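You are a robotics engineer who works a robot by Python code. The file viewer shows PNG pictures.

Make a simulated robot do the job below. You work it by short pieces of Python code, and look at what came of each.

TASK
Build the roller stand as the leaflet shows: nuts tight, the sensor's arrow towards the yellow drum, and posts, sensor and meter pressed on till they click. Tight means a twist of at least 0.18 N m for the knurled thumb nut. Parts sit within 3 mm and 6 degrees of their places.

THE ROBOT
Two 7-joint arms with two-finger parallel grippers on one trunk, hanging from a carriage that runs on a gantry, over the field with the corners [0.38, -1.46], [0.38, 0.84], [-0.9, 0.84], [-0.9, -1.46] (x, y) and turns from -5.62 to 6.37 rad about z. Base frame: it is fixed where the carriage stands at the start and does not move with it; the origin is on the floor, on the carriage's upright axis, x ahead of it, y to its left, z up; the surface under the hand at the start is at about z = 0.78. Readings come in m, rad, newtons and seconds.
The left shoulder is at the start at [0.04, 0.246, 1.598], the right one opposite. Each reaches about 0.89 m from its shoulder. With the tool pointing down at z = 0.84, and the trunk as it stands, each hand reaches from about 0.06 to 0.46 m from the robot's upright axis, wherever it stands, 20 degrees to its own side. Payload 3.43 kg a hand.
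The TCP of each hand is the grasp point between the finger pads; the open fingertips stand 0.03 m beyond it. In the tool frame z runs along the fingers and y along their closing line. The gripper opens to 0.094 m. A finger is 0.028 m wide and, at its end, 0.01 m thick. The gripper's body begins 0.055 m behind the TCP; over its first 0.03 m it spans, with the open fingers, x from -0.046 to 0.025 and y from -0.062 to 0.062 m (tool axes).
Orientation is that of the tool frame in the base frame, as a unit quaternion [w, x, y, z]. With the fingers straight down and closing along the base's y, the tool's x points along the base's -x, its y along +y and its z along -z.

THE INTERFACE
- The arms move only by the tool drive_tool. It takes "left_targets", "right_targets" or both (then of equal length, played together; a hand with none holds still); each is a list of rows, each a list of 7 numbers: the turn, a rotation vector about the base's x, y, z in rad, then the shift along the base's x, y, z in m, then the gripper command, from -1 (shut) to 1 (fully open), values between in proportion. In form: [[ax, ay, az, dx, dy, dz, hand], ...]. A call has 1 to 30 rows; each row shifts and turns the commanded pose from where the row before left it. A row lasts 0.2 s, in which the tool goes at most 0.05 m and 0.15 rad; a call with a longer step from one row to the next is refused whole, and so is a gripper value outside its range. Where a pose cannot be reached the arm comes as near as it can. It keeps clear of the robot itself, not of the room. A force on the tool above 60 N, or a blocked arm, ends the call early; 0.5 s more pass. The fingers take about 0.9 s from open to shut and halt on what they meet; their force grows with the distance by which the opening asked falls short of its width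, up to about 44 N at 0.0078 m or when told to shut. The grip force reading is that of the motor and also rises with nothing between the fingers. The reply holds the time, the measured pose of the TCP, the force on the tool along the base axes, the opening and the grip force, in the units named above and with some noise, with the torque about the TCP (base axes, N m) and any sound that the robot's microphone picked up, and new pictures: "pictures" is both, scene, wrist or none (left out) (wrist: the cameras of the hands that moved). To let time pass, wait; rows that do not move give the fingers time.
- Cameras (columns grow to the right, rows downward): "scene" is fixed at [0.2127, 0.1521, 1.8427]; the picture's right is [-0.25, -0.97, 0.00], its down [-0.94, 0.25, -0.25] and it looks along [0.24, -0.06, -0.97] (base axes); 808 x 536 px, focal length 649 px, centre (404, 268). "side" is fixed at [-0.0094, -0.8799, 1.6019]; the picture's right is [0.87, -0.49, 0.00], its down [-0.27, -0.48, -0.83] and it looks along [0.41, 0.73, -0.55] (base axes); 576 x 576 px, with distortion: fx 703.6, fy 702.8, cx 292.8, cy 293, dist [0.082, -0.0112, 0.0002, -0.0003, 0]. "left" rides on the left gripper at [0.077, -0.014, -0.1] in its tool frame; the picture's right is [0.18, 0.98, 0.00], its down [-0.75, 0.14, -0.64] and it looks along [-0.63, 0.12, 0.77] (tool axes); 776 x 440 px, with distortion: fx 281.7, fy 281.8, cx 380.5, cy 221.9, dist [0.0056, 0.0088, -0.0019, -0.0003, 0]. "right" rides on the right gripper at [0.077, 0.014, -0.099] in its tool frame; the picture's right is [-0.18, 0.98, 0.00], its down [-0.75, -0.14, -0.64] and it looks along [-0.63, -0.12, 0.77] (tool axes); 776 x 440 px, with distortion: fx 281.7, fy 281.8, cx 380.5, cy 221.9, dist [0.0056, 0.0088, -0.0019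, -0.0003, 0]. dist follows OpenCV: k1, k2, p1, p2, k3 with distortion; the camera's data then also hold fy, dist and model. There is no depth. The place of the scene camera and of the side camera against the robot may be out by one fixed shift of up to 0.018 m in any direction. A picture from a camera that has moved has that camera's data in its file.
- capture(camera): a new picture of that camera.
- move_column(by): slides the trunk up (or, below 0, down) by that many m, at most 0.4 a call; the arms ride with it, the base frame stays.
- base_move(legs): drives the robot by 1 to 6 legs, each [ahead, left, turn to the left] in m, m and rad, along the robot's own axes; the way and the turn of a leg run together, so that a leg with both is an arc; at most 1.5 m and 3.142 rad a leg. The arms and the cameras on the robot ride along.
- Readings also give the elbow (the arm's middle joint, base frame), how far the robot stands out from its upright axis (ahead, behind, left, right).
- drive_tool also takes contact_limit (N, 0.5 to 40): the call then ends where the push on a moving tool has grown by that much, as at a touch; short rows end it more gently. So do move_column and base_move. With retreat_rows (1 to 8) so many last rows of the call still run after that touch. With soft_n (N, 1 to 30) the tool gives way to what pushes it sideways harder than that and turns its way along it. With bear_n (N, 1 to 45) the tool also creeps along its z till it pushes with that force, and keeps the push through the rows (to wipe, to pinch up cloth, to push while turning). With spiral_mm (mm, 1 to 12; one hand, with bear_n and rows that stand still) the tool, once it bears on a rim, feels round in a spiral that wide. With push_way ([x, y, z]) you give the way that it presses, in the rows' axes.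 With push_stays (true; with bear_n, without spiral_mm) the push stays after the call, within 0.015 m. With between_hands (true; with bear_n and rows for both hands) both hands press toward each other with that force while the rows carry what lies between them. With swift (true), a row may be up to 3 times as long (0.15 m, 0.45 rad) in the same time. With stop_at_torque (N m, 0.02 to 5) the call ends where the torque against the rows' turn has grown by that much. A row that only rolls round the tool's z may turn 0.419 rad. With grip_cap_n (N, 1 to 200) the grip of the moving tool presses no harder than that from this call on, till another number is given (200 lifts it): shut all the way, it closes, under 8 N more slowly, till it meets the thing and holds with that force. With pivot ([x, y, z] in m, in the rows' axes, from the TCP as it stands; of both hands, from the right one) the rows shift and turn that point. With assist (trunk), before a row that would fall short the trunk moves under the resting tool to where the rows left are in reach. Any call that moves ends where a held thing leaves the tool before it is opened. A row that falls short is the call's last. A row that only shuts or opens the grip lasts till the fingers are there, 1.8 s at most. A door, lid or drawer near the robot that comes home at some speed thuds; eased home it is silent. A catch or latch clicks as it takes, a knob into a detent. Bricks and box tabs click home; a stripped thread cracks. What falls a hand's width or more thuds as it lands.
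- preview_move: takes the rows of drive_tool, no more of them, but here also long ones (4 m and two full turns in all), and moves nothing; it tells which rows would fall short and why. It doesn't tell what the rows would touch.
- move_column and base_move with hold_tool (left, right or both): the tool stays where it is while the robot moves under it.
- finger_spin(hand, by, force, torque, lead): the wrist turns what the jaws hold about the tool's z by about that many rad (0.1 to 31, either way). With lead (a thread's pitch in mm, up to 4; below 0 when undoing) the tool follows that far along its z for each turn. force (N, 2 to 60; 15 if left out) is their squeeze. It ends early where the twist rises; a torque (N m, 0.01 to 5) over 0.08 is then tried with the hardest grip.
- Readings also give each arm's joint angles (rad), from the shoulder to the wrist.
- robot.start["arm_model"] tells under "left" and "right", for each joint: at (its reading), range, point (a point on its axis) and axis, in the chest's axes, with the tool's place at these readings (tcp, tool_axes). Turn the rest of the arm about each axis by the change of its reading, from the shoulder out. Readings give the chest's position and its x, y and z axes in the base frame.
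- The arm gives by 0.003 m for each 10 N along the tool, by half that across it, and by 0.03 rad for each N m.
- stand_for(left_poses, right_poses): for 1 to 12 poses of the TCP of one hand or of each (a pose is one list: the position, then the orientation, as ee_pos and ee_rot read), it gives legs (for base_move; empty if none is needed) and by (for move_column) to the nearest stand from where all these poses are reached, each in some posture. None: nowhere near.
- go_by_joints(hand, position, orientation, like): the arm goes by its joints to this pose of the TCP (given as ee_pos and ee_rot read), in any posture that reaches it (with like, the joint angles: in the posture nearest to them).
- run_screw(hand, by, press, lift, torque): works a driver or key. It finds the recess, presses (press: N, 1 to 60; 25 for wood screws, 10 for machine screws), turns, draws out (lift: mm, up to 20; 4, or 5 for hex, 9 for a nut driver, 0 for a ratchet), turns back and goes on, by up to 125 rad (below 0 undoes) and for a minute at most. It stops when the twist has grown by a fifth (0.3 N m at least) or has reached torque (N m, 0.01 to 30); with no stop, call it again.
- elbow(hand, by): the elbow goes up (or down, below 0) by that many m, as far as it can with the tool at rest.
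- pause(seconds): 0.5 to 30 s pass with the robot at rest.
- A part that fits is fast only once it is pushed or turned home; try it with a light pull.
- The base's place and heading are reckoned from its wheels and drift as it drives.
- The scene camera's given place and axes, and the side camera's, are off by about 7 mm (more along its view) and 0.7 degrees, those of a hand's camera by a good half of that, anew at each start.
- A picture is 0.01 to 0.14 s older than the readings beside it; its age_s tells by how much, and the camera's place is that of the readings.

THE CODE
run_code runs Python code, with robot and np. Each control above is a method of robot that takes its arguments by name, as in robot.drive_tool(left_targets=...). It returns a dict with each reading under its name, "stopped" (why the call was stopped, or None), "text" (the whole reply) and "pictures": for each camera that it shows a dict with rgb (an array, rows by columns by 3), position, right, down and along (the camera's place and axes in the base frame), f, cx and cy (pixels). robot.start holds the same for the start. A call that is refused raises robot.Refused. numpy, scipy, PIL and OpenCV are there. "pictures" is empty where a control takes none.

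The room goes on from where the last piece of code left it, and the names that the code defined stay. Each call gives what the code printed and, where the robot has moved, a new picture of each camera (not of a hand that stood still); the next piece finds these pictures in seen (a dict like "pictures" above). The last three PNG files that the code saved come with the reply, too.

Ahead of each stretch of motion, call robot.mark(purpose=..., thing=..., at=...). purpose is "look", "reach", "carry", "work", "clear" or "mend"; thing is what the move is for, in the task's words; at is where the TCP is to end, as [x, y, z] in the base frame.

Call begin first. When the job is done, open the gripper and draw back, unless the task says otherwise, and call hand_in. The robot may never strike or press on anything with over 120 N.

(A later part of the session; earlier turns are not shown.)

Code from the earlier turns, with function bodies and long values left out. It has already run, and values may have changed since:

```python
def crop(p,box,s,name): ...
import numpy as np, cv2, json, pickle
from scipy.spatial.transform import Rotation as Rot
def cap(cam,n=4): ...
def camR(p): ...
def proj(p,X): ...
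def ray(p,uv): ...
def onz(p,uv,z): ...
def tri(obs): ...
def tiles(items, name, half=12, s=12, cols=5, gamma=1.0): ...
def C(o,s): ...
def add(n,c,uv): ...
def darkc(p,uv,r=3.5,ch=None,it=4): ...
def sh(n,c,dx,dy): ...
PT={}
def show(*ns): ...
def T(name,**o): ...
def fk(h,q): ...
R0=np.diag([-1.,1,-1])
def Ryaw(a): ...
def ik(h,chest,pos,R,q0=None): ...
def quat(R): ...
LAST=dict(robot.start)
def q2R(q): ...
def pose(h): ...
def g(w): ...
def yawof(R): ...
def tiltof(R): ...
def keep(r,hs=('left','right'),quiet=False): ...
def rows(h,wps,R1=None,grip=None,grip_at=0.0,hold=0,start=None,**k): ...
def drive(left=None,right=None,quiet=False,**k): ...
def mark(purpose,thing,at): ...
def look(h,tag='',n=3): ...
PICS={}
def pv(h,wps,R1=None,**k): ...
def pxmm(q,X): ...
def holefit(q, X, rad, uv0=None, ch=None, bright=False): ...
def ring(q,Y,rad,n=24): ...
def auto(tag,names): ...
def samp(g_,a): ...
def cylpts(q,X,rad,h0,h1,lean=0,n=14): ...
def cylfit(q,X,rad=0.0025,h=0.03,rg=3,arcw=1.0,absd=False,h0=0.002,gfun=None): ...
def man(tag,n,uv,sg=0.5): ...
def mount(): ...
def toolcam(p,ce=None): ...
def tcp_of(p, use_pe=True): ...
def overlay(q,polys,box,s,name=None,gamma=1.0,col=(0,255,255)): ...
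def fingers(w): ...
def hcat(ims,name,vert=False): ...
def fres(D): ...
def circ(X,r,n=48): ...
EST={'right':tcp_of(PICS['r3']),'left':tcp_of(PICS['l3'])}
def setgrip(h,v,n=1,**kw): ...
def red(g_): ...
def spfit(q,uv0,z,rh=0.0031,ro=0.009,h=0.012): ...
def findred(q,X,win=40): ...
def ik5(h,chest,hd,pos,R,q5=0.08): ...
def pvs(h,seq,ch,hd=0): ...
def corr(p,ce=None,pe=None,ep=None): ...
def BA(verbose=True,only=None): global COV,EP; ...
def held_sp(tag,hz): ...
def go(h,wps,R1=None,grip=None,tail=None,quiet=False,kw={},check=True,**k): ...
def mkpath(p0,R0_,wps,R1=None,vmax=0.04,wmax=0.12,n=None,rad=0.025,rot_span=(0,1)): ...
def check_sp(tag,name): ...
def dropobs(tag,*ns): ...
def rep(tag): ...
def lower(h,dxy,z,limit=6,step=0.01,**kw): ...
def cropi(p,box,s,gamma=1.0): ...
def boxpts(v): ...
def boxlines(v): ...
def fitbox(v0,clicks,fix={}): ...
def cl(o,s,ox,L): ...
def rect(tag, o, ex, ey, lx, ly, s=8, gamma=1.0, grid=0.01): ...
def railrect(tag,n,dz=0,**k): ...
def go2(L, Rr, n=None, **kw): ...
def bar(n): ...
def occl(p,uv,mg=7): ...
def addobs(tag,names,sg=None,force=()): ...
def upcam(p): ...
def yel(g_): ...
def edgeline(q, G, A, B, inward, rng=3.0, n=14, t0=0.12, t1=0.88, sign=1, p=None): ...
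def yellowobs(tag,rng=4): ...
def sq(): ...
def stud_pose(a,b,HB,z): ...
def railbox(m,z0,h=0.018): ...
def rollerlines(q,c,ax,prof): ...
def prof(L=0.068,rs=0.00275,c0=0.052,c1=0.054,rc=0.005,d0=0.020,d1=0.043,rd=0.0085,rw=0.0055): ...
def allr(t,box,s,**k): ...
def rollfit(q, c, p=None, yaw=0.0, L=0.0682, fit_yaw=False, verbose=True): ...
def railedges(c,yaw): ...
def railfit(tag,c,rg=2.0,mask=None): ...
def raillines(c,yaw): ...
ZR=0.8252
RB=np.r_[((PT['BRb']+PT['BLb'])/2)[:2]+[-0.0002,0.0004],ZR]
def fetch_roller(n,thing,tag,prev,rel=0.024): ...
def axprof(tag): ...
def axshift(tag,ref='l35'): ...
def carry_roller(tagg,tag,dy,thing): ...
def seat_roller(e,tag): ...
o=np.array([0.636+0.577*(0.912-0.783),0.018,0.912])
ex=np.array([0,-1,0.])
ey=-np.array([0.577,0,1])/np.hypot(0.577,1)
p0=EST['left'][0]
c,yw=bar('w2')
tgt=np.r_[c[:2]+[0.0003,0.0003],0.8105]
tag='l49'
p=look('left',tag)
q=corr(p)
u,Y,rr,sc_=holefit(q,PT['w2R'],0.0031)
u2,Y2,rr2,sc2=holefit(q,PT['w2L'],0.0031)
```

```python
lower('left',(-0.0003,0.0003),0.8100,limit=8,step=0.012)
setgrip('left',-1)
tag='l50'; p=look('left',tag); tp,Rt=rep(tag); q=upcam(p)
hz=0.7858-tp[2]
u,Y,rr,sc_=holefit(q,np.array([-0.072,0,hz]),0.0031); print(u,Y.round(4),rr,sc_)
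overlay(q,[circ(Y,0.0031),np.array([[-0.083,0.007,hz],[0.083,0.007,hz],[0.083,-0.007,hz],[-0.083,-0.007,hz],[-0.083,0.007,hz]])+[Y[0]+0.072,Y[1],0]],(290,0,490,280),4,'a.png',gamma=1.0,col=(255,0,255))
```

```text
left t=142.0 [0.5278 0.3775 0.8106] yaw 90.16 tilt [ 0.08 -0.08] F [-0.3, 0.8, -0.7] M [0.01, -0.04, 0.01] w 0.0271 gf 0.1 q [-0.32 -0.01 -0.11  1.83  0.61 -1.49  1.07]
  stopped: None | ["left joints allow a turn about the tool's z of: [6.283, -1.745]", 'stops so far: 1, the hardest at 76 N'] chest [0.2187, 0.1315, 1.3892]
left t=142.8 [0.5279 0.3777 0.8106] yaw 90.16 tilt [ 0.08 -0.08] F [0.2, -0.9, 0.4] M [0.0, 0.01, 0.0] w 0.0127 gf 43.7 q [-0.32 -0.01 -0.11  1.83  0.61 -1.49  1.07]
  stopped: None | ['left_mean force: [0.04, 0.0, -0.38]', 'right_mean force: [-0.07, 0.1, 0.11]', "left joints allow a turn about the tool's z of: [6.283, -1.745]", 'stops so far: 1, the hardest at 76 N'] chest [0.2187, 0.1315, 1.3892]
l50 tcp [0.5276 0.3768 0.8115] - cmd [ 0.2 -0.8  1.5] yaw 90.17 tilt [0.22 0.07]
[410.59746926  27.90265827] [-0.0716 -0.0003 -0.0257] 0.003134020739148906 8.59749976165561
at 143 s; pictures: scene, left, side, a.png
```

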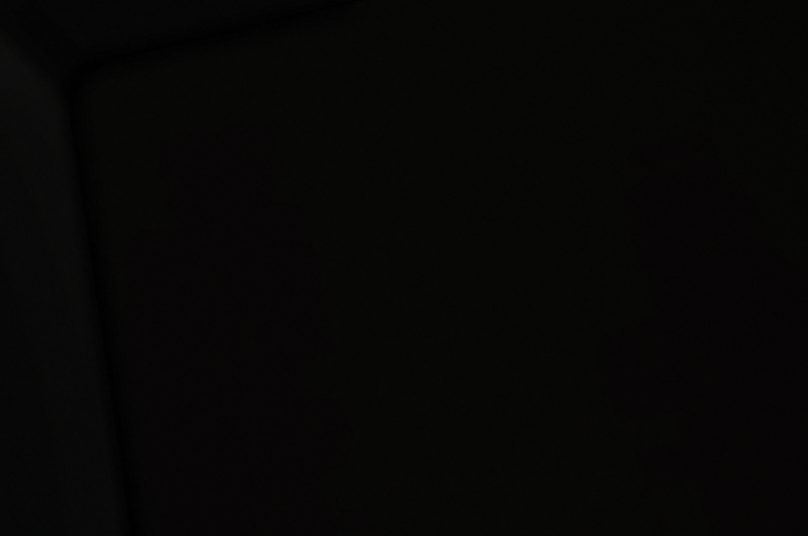

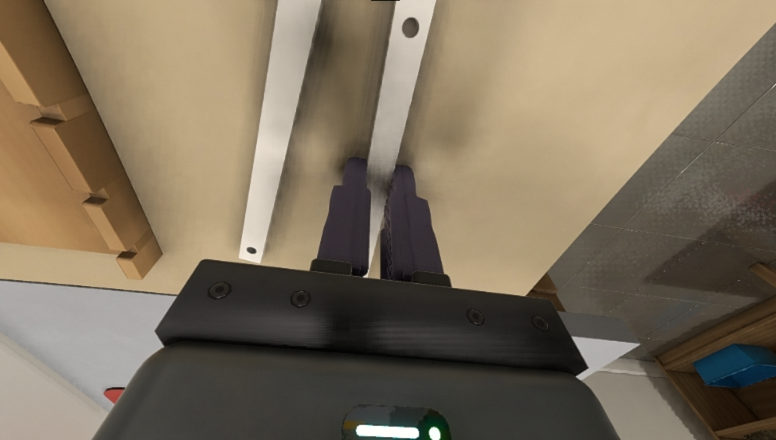

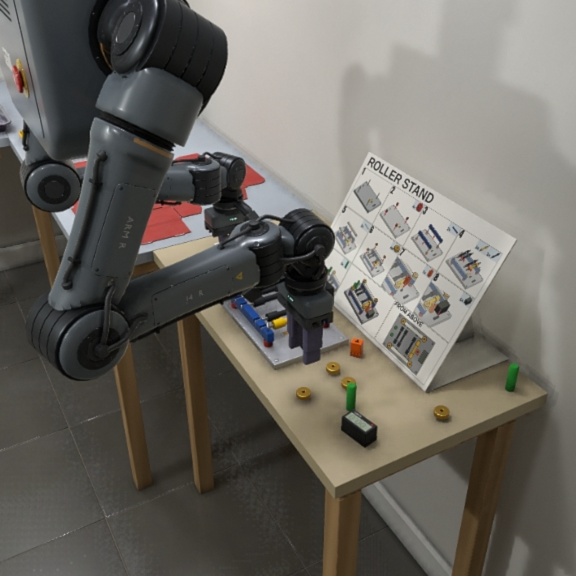

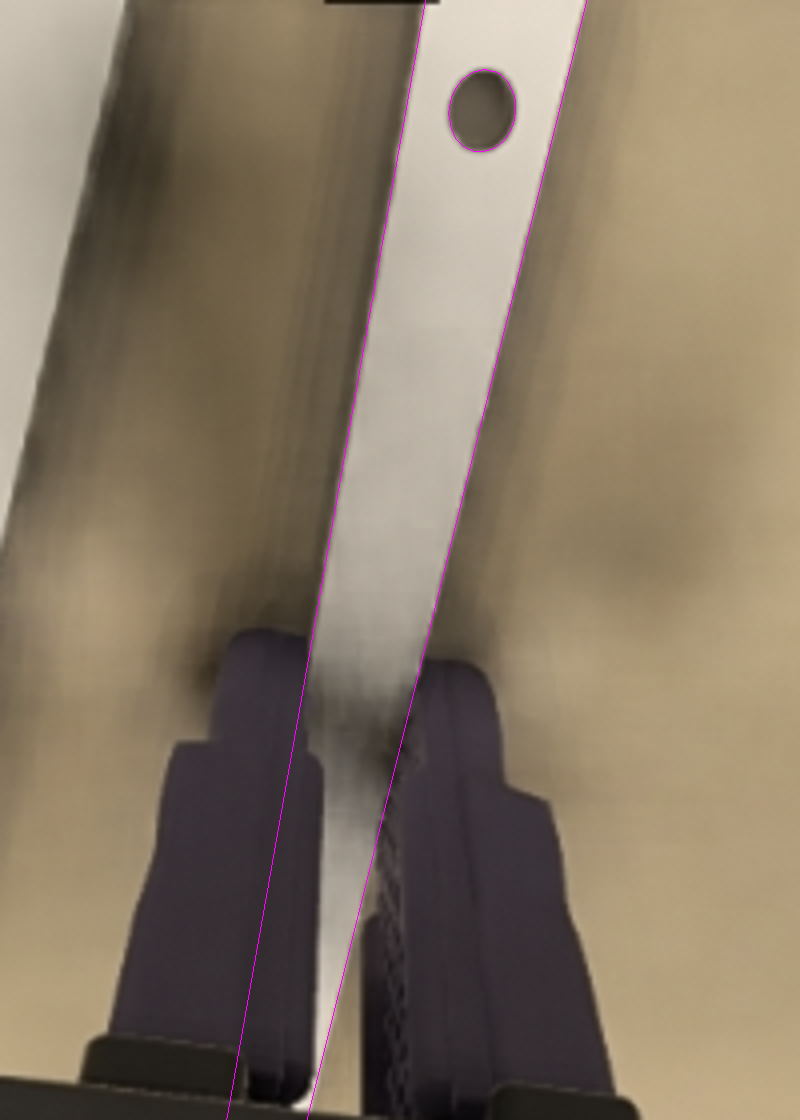

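```python
HB=np.array([0.0716,-0.0002,0.0257])
tgt,Rg=stud_pose('FRb','FLb',HB,0.8770); tgt=tgt+[0,0.0006,0]; print(tgt,np.degrees(yawof(Rg)))
p0=EST['left'][0]
mark('carry','white strip',np.r_[tgt[:2],0.857])
go('left',[p0+[0,0,0.075],np.r_[0.47,0.20,0.897],np.r_[tgt[:2],0.895],tgt],Rg,rad=0.03,vmax=0.04,hold=1)
tag='l51'; p=look('left',tag); c=addobs(tag,['n1','n2','n3','n4','scFR','scBR','pFb','pBb','w1R','w1L']); BA(only=[tag]); tp,Rt=rep(tag); q=corr(p)
qu=upcam(p); u,Y,rr,sc_=holefit(qu,np.array([-0.0716,-0.0003,-0.0257]),0.0031); print('hole',u,Y.round(4),rr,sc_)
H=tp+Rt@(R0@Y); print('hole world',H.round(4),'stud',PT['FRt'].round(4))
overlay(q,[circ(H,0.0031),circ(H-[0,0,0.0068],0.0031),circ(PT['FRt'],0.0025)],(385,5,435,55),16,'a.png',gamma=0.8,col=(255,0,255))
cropi(p,(385,5,435,55),16,gamma=0.8).save('b.png')
p=look('right','r51'); cropi(p,(560,20,776,270),5,gamma=0.8).save('c.png')
```

```text
[0.45308712 0.12043016 0.877     ] 89.97272676763005
left t=146.4 [0.4524 0.1211 0.879 ] yaw 90.16 tilt [ 0.08 -0.08] F [0.0, 0.5, -0.5] M [0.01, 0.0, -0.01] w 0.0127 gf 43.9 q [ 0.    0.22 -1.15  1.89  0.6  -1.73  2.13]
  stopped: None | ["left joints allow a turn about the tool's z of: [5.061, -1.222]", 'stops so far: 1, the hardest at 76 N'] chest [0.2187, 0.1316, 1.3892]
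left l51 n 2 rms 0.11 [-2.  -0.3 -0.6  0.  -0.5 -0.5] []
l51 tcp [0.4524 0.1192 0.8779] - cmd [-0.7 -1.2  0.9] yaw 90.19 tilt [0.01 0.  ]
hole [410.61543415  27.55792109] [-0.0717 -0.0003 -0.0257] 0.003172271616369685 8.973023345553866
hole world [0.4529 0.0475 0.8522] stud [0.4532 0.0483 0.8419]
at 146 s; pictures: scene, left, side, a.png, b.png, c.png
```

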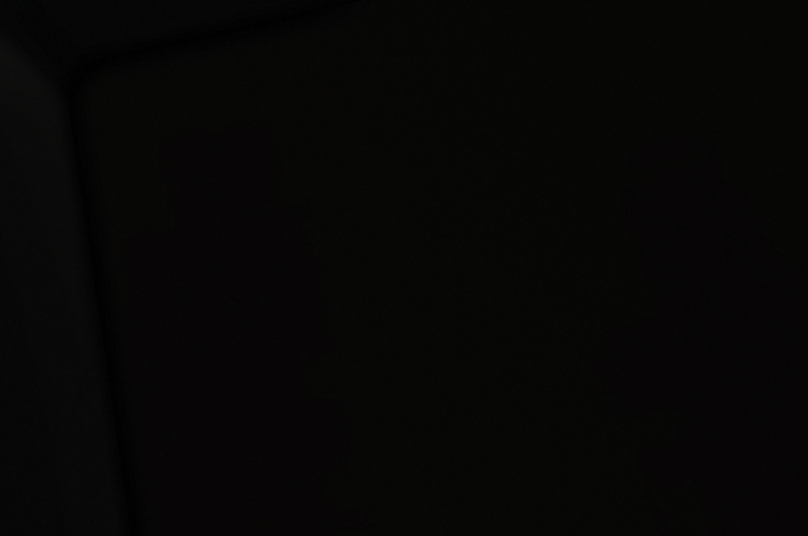

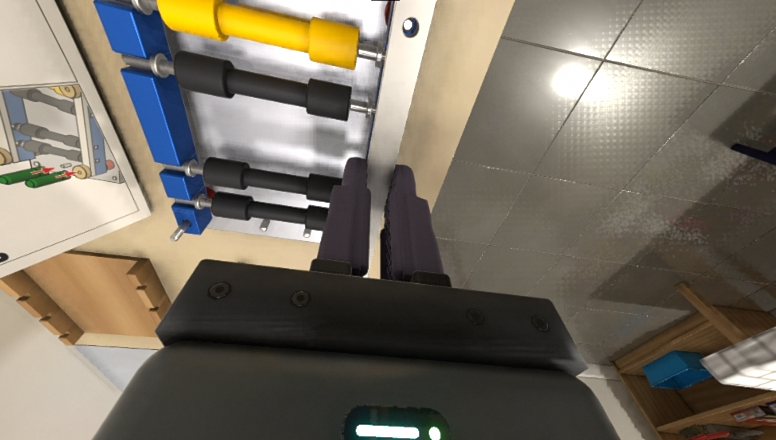

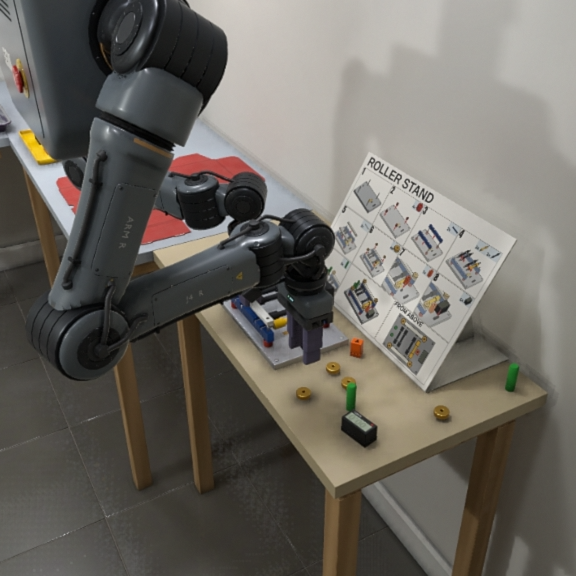

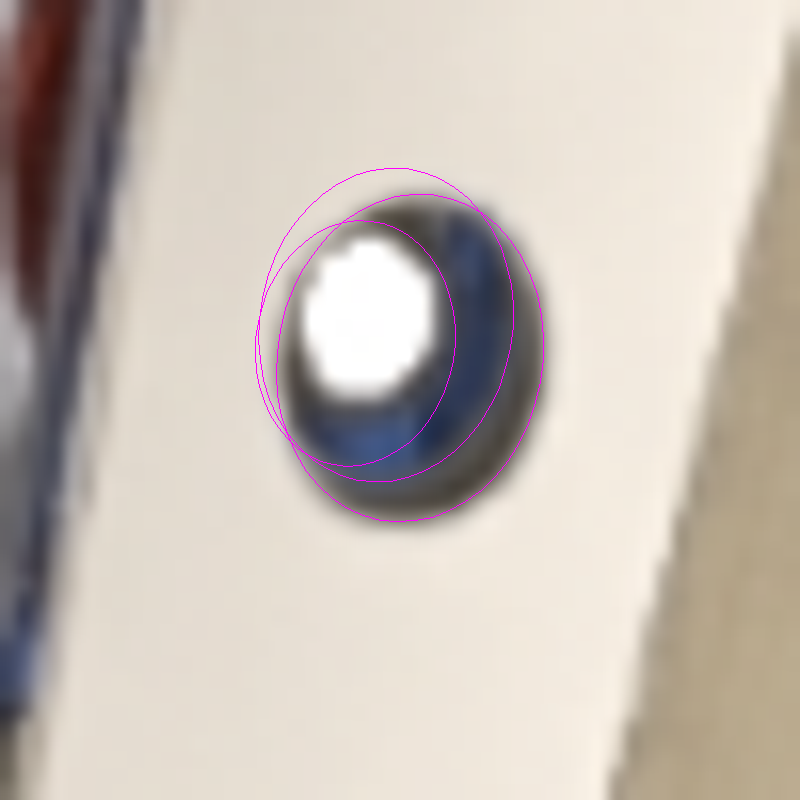

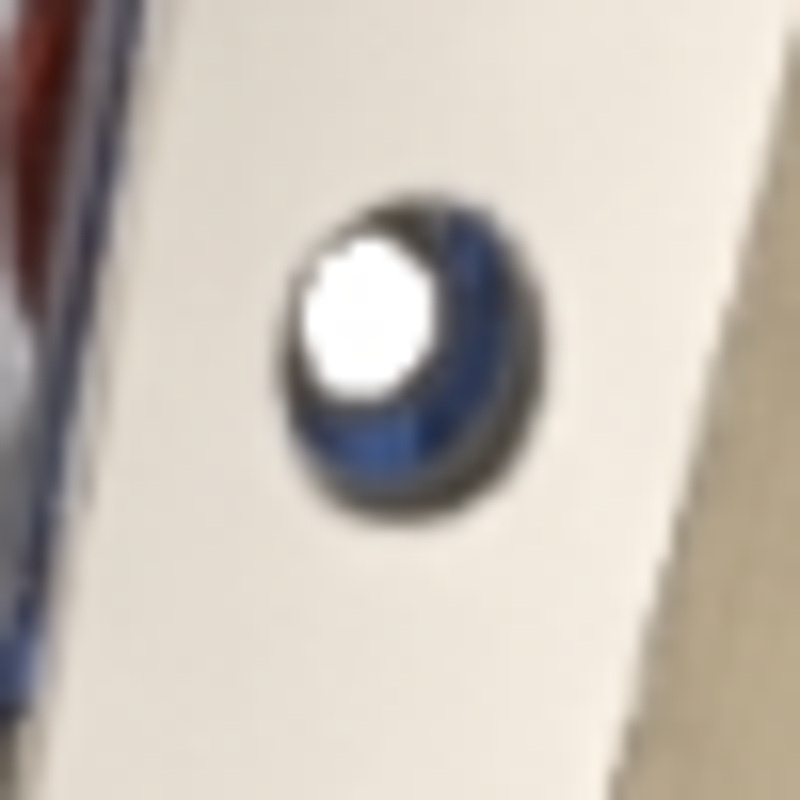

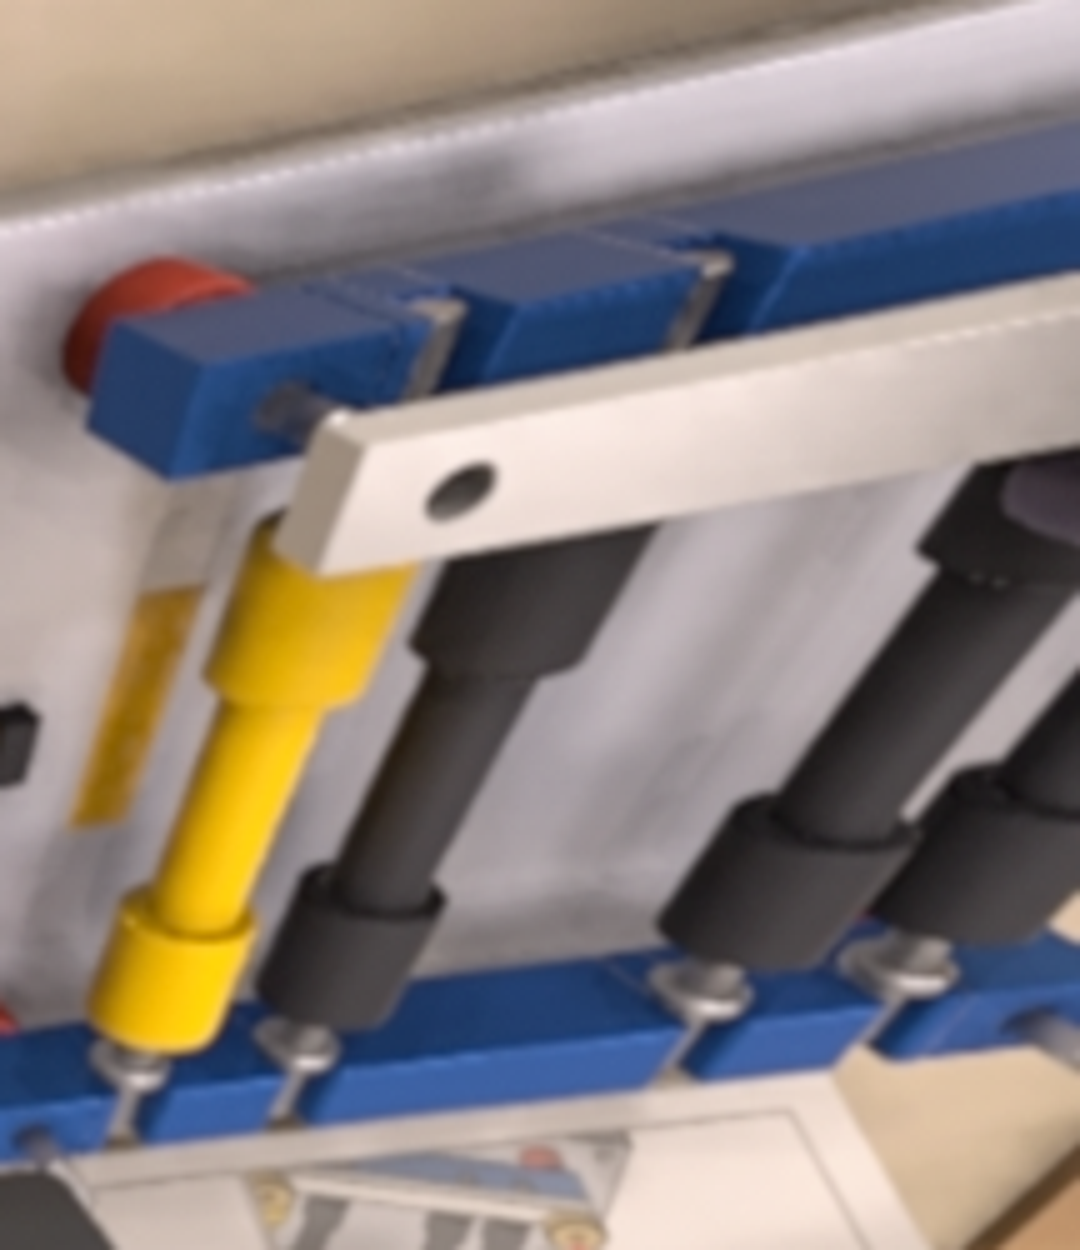

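```python
tag='l51'; p=PICS[tag]; q=corr(p)
S=onz(q,(385+368/16,5+317/16),0.8419); print('stud seen',S.round(4),'hole',H.round(4),((S-H)*1000).round(2))
a,ya=railfit(tag,RB); print('RB fit',((a-RB)*1000).round(2),np.degrees(ya))
ims=[overlay(q,raillines(RB,0)+[circ(PT['BLt'],0.0025),circ(PT['pFb'],0.003),circ(PT['pBb'],0.003),circ(PT['pFt'],0.003),circ(PT['pBt'],0.003)],(90,0,330,250),5,gamma=0.8,col=(255,0,255))]
hcat(ims,'a.png')
rect(tag,[0.458,0.085,ZR],[1,0,0],[0,-1,0],0.02,0.05,12,gamma=0.7,grid=0.005).save('b.png')
for t in ['l26','l27','l32','l33','l49','l50','l51']: print(t,np.degrees(yawof(tcp_of(PICS[t])[1])).round(2),np.degrees(yawof(tcp_of(PICS[t],False)[1])).round(2),np.degrees(yawof(PICS[t]['Rt'])).round(2))
```

```text
stud seen [0.453  0.0476 0.8419] hole [0.4529 0.0475 0.8522] [  0.13   0.12 -10.26]
RB fit [-0.75 -2.18  0.  ] 0.2722789766910336
l26 90.02 90.03 90.0
l27 90.02 89.96 90.0
l32 90.05 90.0 89.84
l33 90.14 90.13 90.08
l49 90.12 90.12 90.16
l50 90.17 90.17 90.16
l51 90.19 90.2 90.16
at 146 s; pictures: a.png, b.png
```

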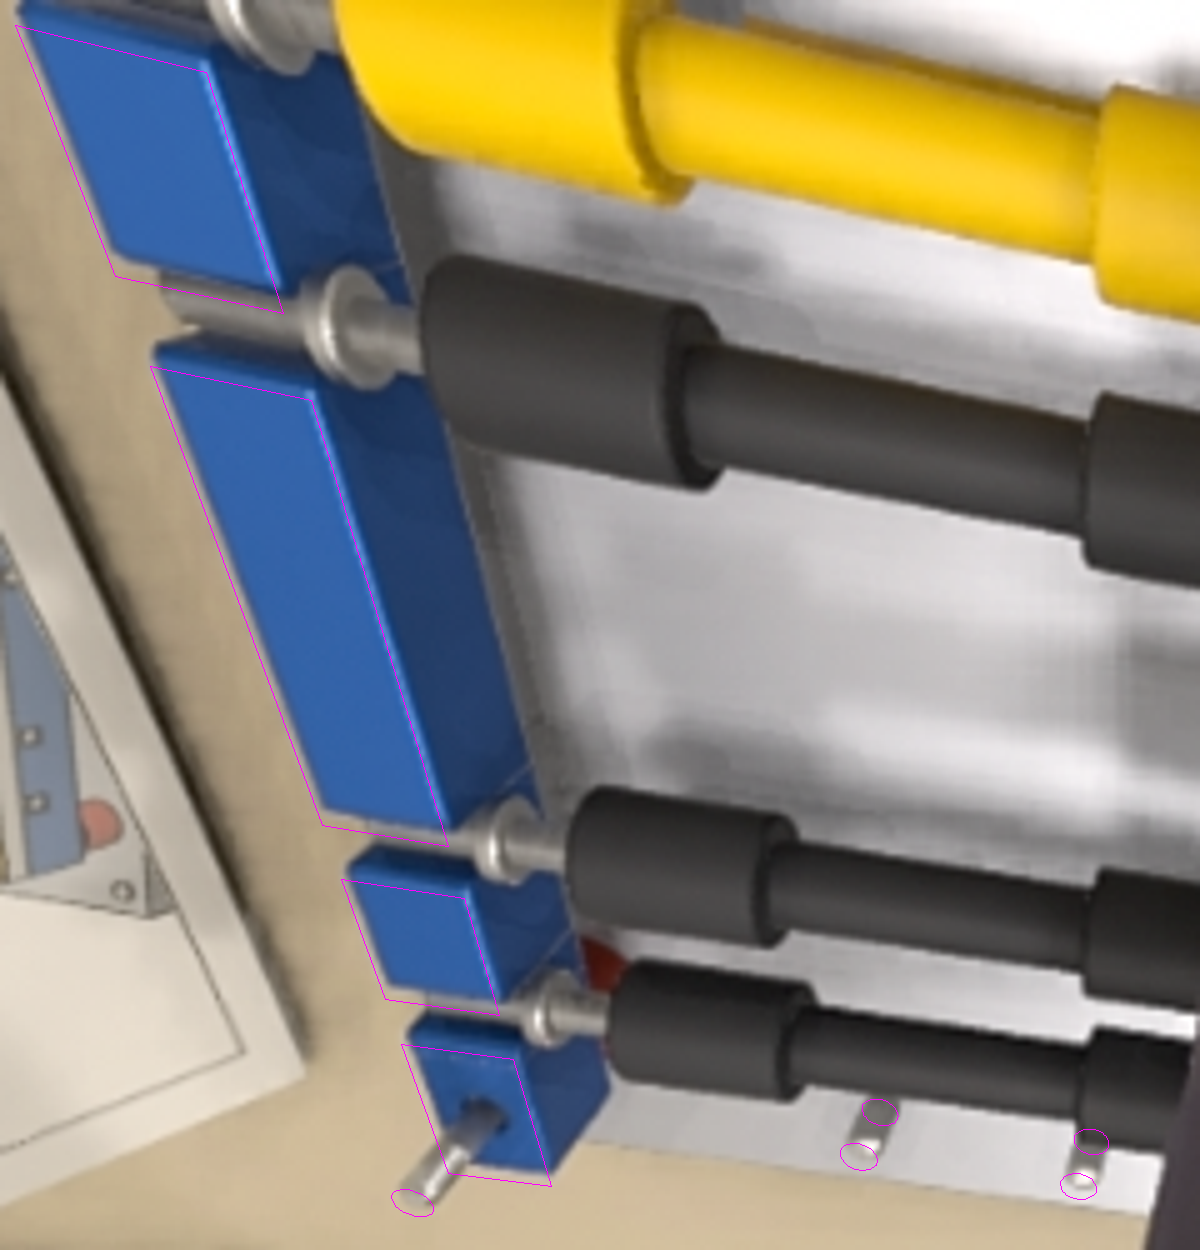

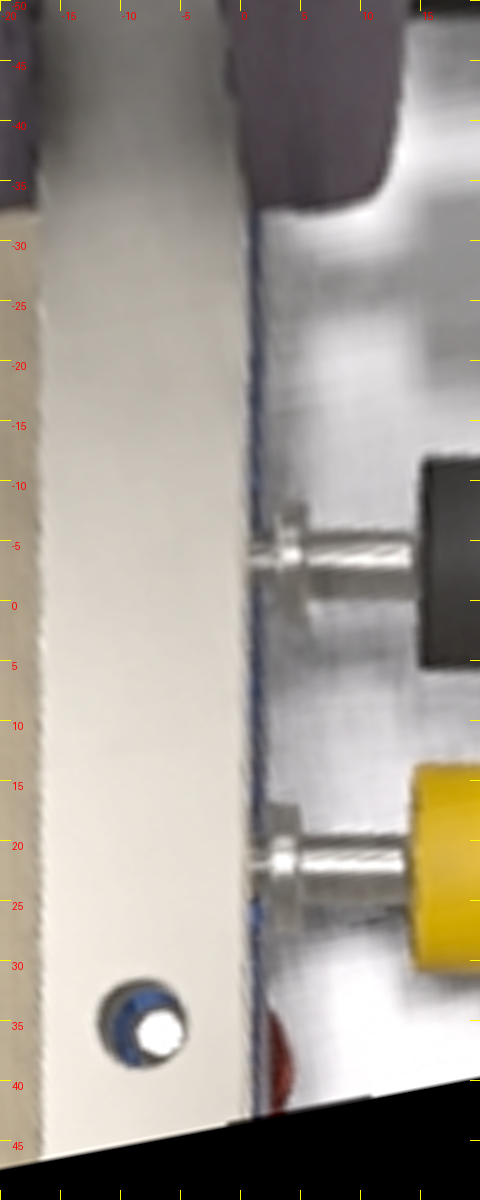

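```python
p0=EST['left'][0]; zt=0.8562; dz=p0[2]-zt
da=np.radians(-0.08)
r=drive(left=[[0,0,da,0.00025,0.0001,-0.001,-1],[0,0,0,0,0,-0.006,-1],[0,0,0,0,0,-(dz-0.007)/2,-1],[0,0,0,0,0,-(dz-0.007)/2,-1]],contact_limit=6)
EST['left']=(np.array([p0[0]+0.00025,p0[1]+0.0001,zt if r['stopped'] is None else pose('left')[0][2]]),Rot.from_euler('z',da).as_matrix()@EST['left'][1])
tag='l52'; p=look('left',tag); rep(tag); cropi(p,(360,0,460,80),10,gamma=0.8).save('b.png')
p=look('right','r52'); cropi(p,(560,20,776,270),5,gamma=0.8).save('c.png')
```

```text
left t=148.3 [0.454  0.1209 0.8592] yaw 90.16 tilt [ 0.08 -0.08] F [-0.1, -1.8, 0.0] M [0.03, -0.01, 0.01] w 0.0127 gf 43.8 q [-0.03  0.2  -1.12  1.84  0.6  -1.67  2.1 ]
  stopped: stopped in row 4 (left hand): the force on the tool changed by as much as was asked; the commanded pose now lies on the row's line, as far along as the tool got | ["left joints allow a turn about the tool's z of: [6.283, -1.396]", 'stops so far: 1, the hardest at 76 N', "stopped in row 4 (left hand): the force on the tool changed by as much as was asked; the commanded pose now lies on the row's line, as far along as the tool got"] chest [0.2187, 0.1316, 1.3892]
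l52 tcp [0.453  0.1195 0.8595] - cmd [-0.4 -1.   0.3] yaw 90.11 tilt [0.24 0.08]
at 148 s; pictures: scene, left, side, b.png, c.png
```

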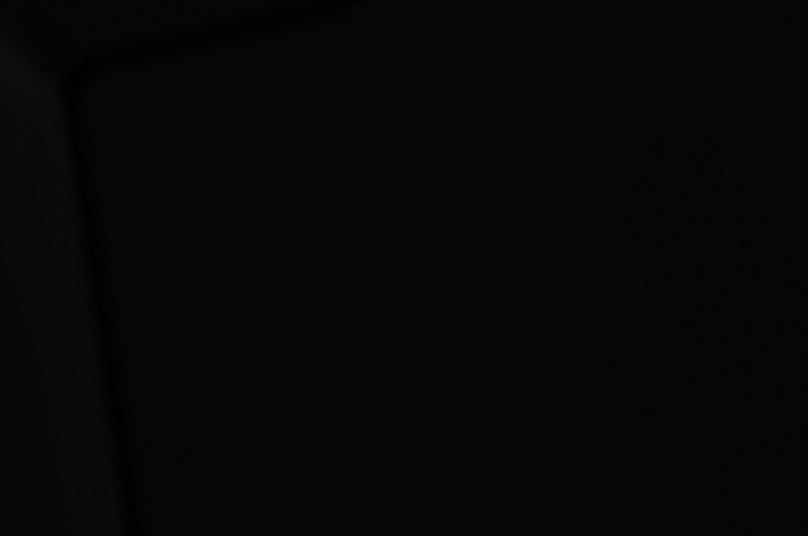

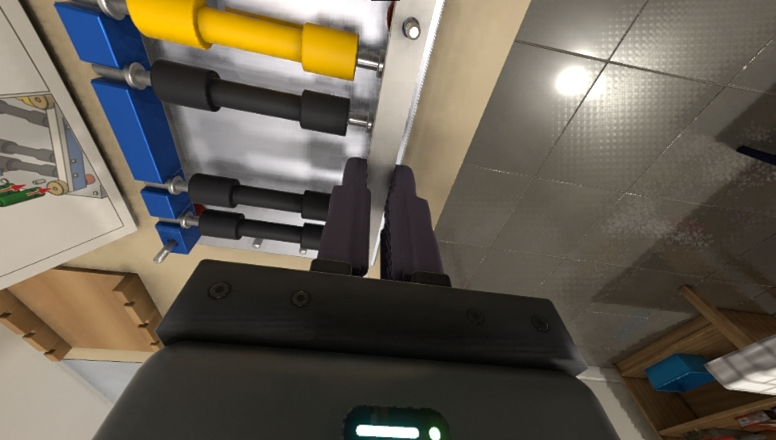

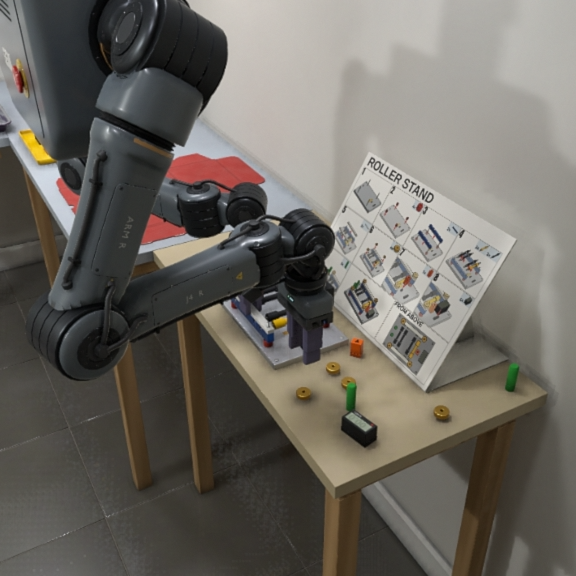

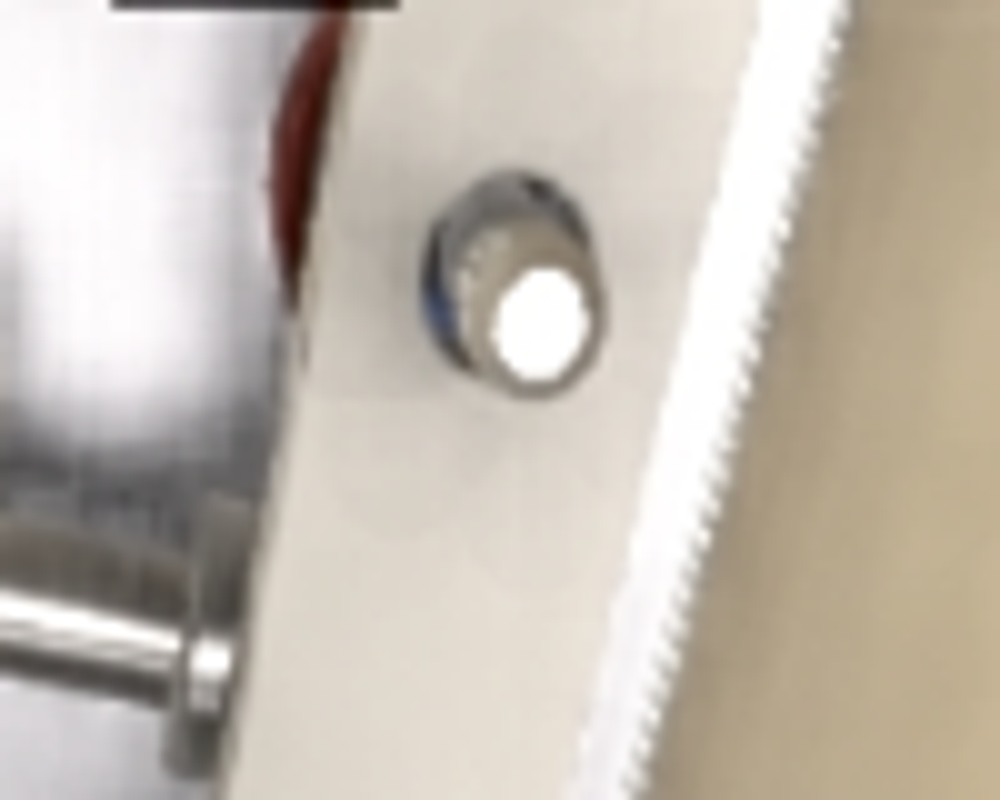

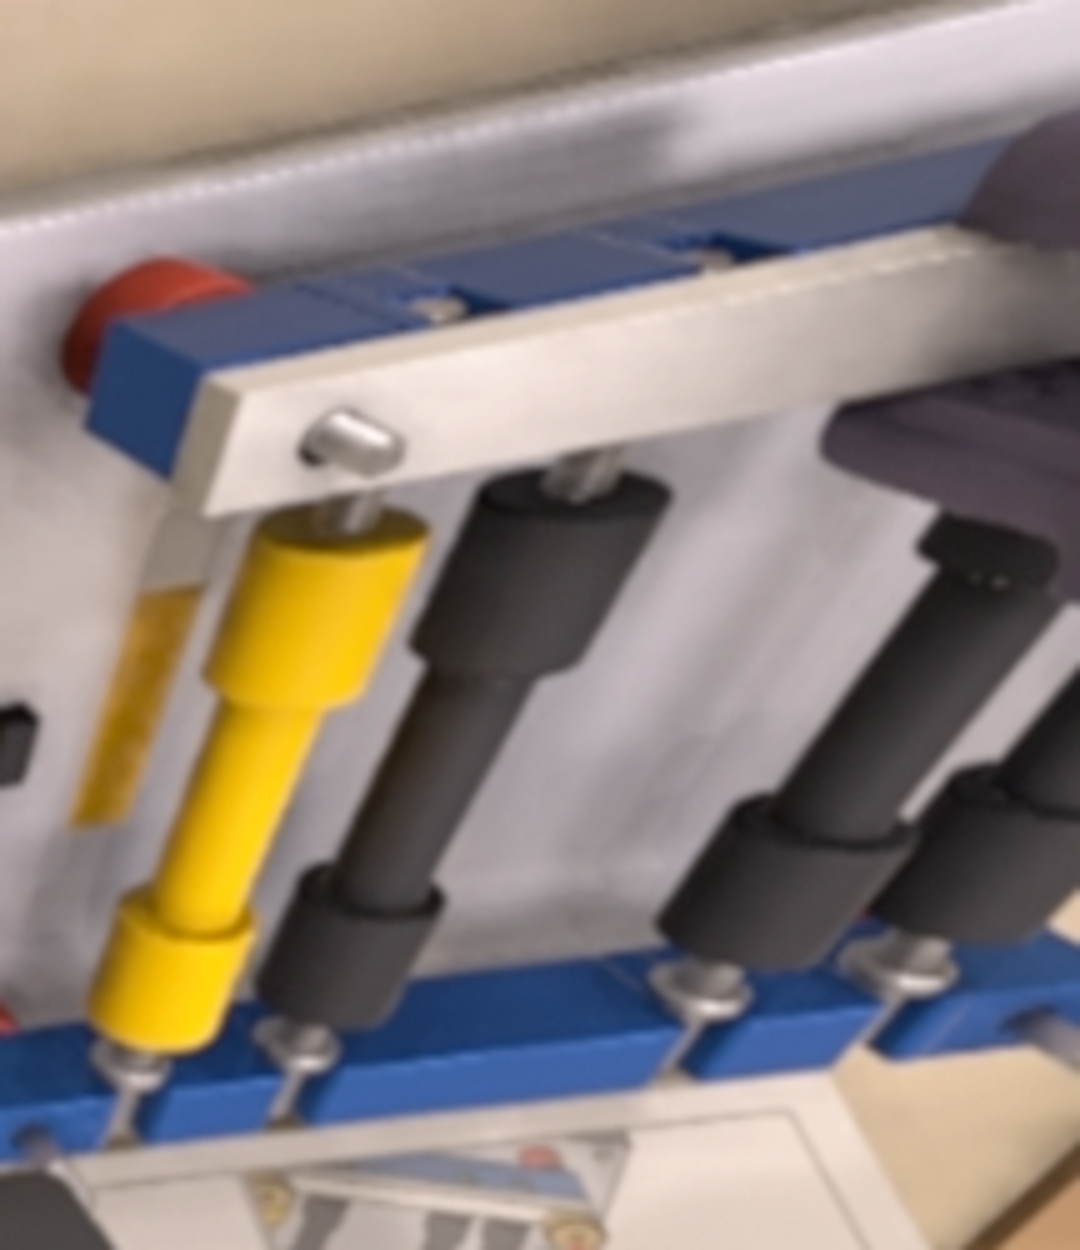

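```python
p0=EST['left'][0]
mark('clear','white strip',p0+[0,0,0.035])
setgrip('left',g(0.022))
c,yw=bar('w1'); print(c,np.degrees(yw))
tgt=np.r_[c[:2]+[0.0,0.0006],0.810]
mark('reach','white strip',tgt)
go('left',[p0+[0,0,0.04],(0.53,0.27,0.895),np.r_[tgt[:2],0.875],np.r_[tgt[:2],0.833]],Ryaw(yw),grip=g(0.028),grip_at=0.3,rad=0.03,vmax=0.044,wmax=0.14,rot_span=(0.15,0.85),hold=1)
tag='l53'; p=look('left',tag); q=corr(p); tp,Rt=rep(tag)
u,Y,rr,sc_=holefit(q,PT['w1R'],0.0031); print(u,Y.round(4),rr,sc_, ((Y-PT['w1R'])*1000).round(1))
u2,Y2,rr2,sc2=holefit(q,PT['w1L'],0.0031); print(u2,Y2.round(4),rr2,sc2,((Y2-PT['w1L'])*1000).round(1))
d=(Y+Y2)/2-tp; print('offset',(d*1000).round(1),np.degrees(np.arctan2(*(Y2-Y)[1::-1])))
overlay(q,[circ(Y,0.0031),circ(Y2,0.0031)],(290,0,490,280),4,'a.png',gamma=1.0,col=(255,0,255))
s=look('side','sd53'); cropi(s,(210,260,370,390),7).save('b.png')
```

```text
left t=149.1 [0.454  0.121  0.8591] yaw 90.16 tilt [ 0.08 -0.08] F [0.8, -0.3, 0.7] M [-0.01, 0.03, -0.03] w 0.0217 gf 0.1 q [-0.03  0.2  -1.12  1.84  0.6  -1.67  2.1 ]
  stopped: None | ['left_mean force: [0.2, 0.09, 0.1]', 'right_mean force: [-0.02, -0.12, -0.11]', "left joints allow a turn about the tool's z of: [6.283, -1.396]", 'stops so far: 1, the hardest at 76 N'] chest [0.2187, 0.1316, 1.3892]
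[0.5821016  0.36778461 0.78587155] 77.49115775320674
left t=152.2 [0.5817 0.3684 0.8333] yaw 77.50 tilt [ 0.16 -0.02] F [-0.6, -0.2, 0.2] M [-0.05, -0.01, 0.03] w 0.0277 gf 0.1 q [-0.18  0.04 -0.15  1.77  0.51 -1.58  1.  ]
  stopped: None | ["left joints allow a turn about the tool's z of: [5.585, -2.793]", 'stops so far: 1, the hardest at 76 N'] chest [0.2186, 0.1315, 1.3892]
l53 tcp [0.5814 0.3681 0.833 ] - cmd [-0.7 -0.3  0. ] yaw 77.38 tilt [ 0.03 -0.17]
[406.26306095  20.69905682] [0.5661 0.2977 0.7859] 0.0030962730886399652 8.697249060273402 [-0.4  0.2  0. ]
[359.7284552  251.35726848] [0.5974 0.4379 0.7859] 0.0029219512360807052 8.566439260184321 [-0.3 -0.2  0. ]
offset [  0.4  -0.3 -47.1] 77.4275165079566
at 152 s; pictures: scene, left, side, a.png, b.png
```

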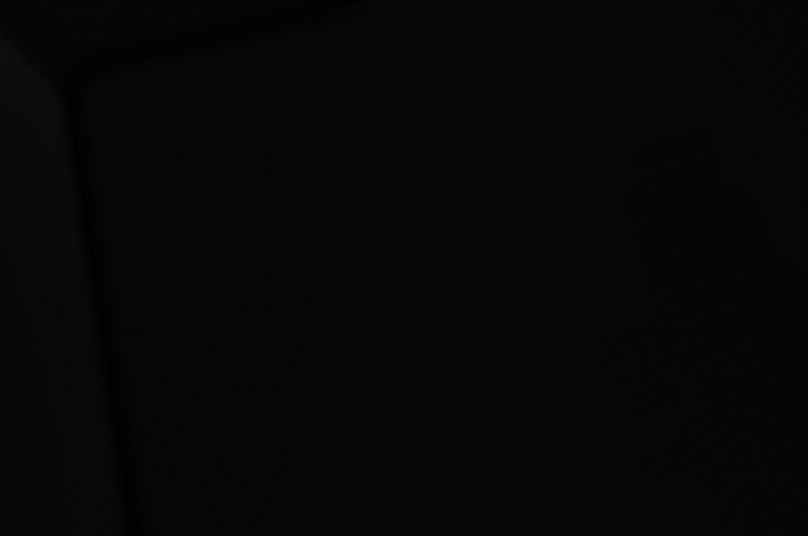

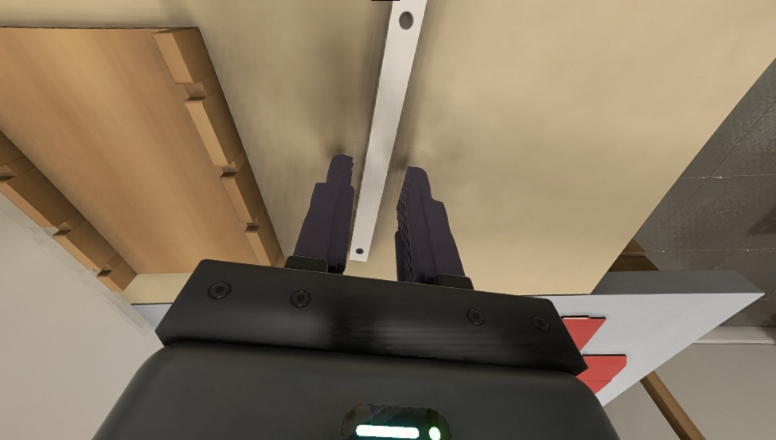

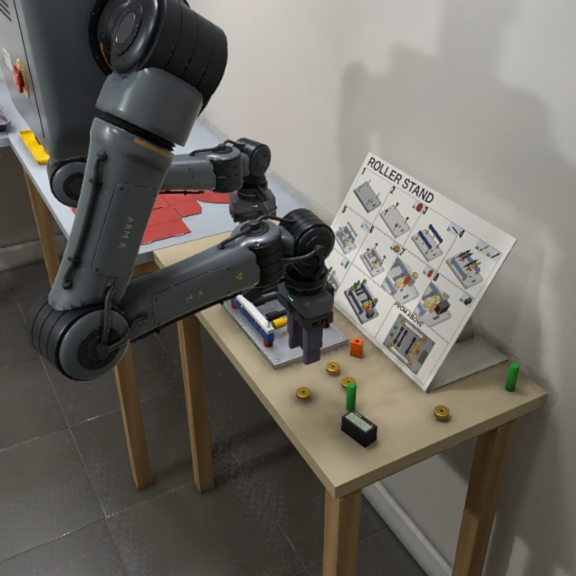

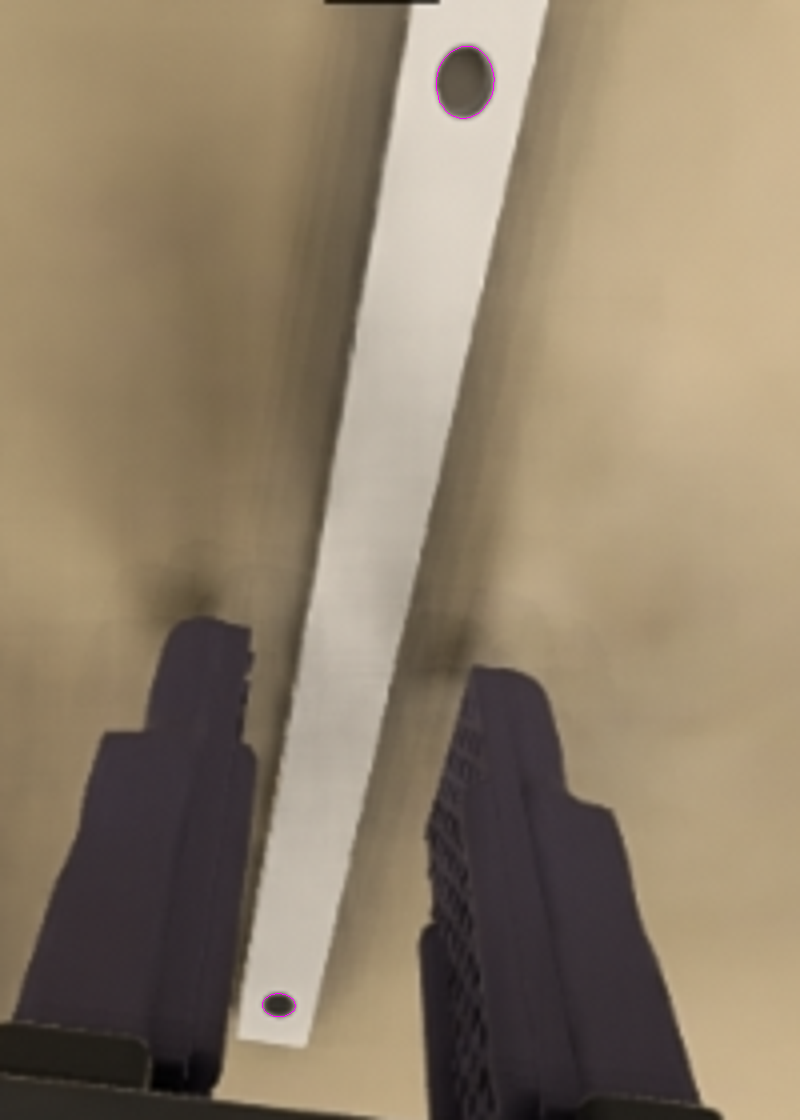

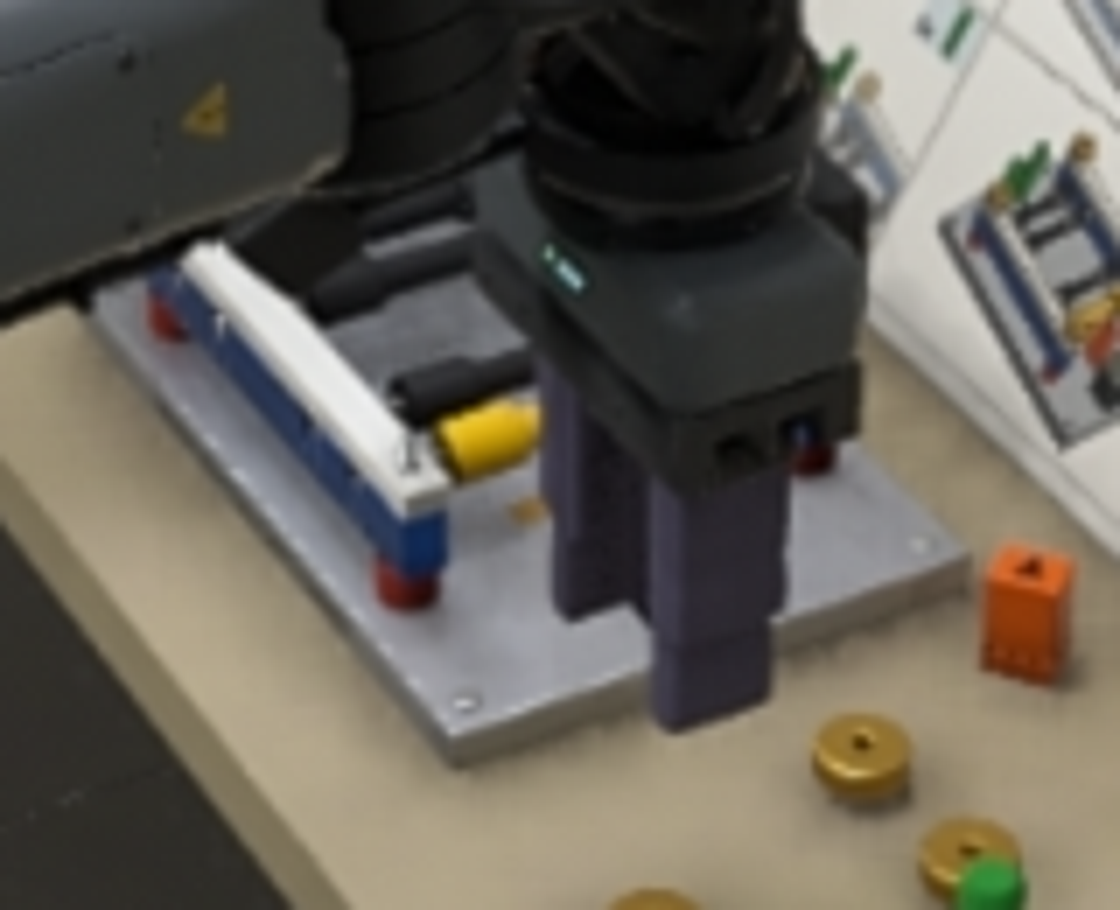

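```python
lower('left',(0.0002,-0.0002),0.8100,limit=8,step=0.012)
setgrip('left',-1)
tag='l54'; p=look('left',tag); tp,Rt=rep(tag); q=upcam(p)
hz=0.7858-tp[2]
u,Y,rr,sc_=holefit(q,np.array([-0.072,0,-0.0255]),0.0031); print(u,Y.round(4),rr,sc_)
assert abs(Y[0]+0.072)<0.002 and abs(Y[1])<0.001 and 0.012<LAST['left_width']<0.0135
HB=R0@Y; HB[1]=-0.0002
tgt,Rg=stud_pose('BRb','BLb',HB,0.8770); tgt=tgt+[0.0002,0.0006,0]; Rg=Ryaw(yawof(Rg)-np.radians(0.08)); print(tgt,np.degrees(yawof(Rg)))
p0=EST['left'][0]
mark('carry','white strip',np.r_[tgt[:2],0.857])
go('left',[p0+[0,0,0.075],np.r_[0.578,0.20,0.897],np.r_[tgt[:2],0.895],tgt],Rg,rad=0.03,vmax=0.04,hold=1,rot_span=(0.15,0.8))
tag='l55'; p=look('left',tag); tp,Rt=rep(tag); q=corr(p)
qu=upcam(p); u,Y,rr,sc_=holefit(qu,Y,0.0031); print('hole',u,Y.round(4),rr,sc_)
H=tp+Rt@(R0@Y); print('hole world',H.round(4),'stud',PT['BRt'].round(4))
overlay(q,[circ(H,0.0031),circ(H-[0,0,0.0068],0.0031),circ(PT['BRt'],0.0025)],(385,5,435,55),16,'a.png',gamma=0.8,col=(255,0,255))
rect(tag,[0.582,0.085,ZR],[1,0,0],[0,-1,0],0.02,0.05,12,gamma=0.7,grid=0.005).save('b.png')
p=look('right','r55'); cropi(p,(560,170,776,290),7,gamma=0.8).save('c.png')
```

```text
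left t=153.7 [0.5823 0.3677 0.81  ] yaw 77.50 tilt [ 0.14 -0.18] F [0.0, -0.4, -0.2] M [0.05, -0.03, -0.01] w 0.0277 gf 0.0 q [-0.18 -0.01 -0.12  1.7   0.5  -1.51  0.97]
  stopped: None | ["left joints allow a turn about the tool's z of: [6.283, -1.92]", 'stops so far: 1, the hardest at 76 N'] chest [0.2187, 0.1315, 1.3892]
left t=154.4 [0.5821 0.369  0.8094] yaw 77.50 tilt [ 0.14 -0.18] F [-0.9, -0.3, -0.8] M [0.01, -0.01, 0.0] w 0.0126 gf 43.7 q [-0.18 -0.01 -0.11  1.7   0.49 -1.51  0.97]
  stopped: None | ['left_mean force: [-0.06, -0.09, -0.24]', 'right_mean force: [0.19, -0.33, 0.07]', "left joints allow a turn about the tool's z of: [6.283, -1.92]", 'stops so far: 1, the hardest at 76 N'] chest [0.2187, 0.1316, 1.3892]
l54 tcp [0.582  0.3673 0.8102] - cmd [-0.3 -0.8  0.2] yaw 77.52 tilt [ 0.06 -0.16]
[411.11051477  27.83260656] [-0.0717 -0.0001 -0.0255] 0.0031561729236268014 8.573255918331986
[0.57723948 0.12054307 0.877     ] 89.9061879097265
left t=157.8 [0.5763 0.1225 0.8788] yaw 90.00 tilt [ 0.16 -0.16] F [0.1, -0.3, -1.1] M [-0.04, 0.02, -0.01] w 0.0126 gf 43.8 q [ 0.11  0.01 -0.87  1.62  0.66 -1.72  1.79]
  stopped: None | ["left joints allow a turn about the tool's z of: [3.84, -1.745]", 'stops so far: 1, the hardest at 76 N'] chest [0.2187, 0.1315, 1.3892]
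l55 tcp [0.5767 0.1211 0.8773] - cmd [-0.6  0.6  0.3] yaw 90.04 tilt [ 0.1  -0.21]
hole [411.19266415  27.28155967] [-0.0718 -0.0001 -0.0255] 0.0032194630072263247 8.429660418096821
hole world [0.5769 0.0493 0.8517] stud [0.5772 0.0483 0.8419]
at 158 s; pictures: scene, left, side, a.png, b.png, c.png
```

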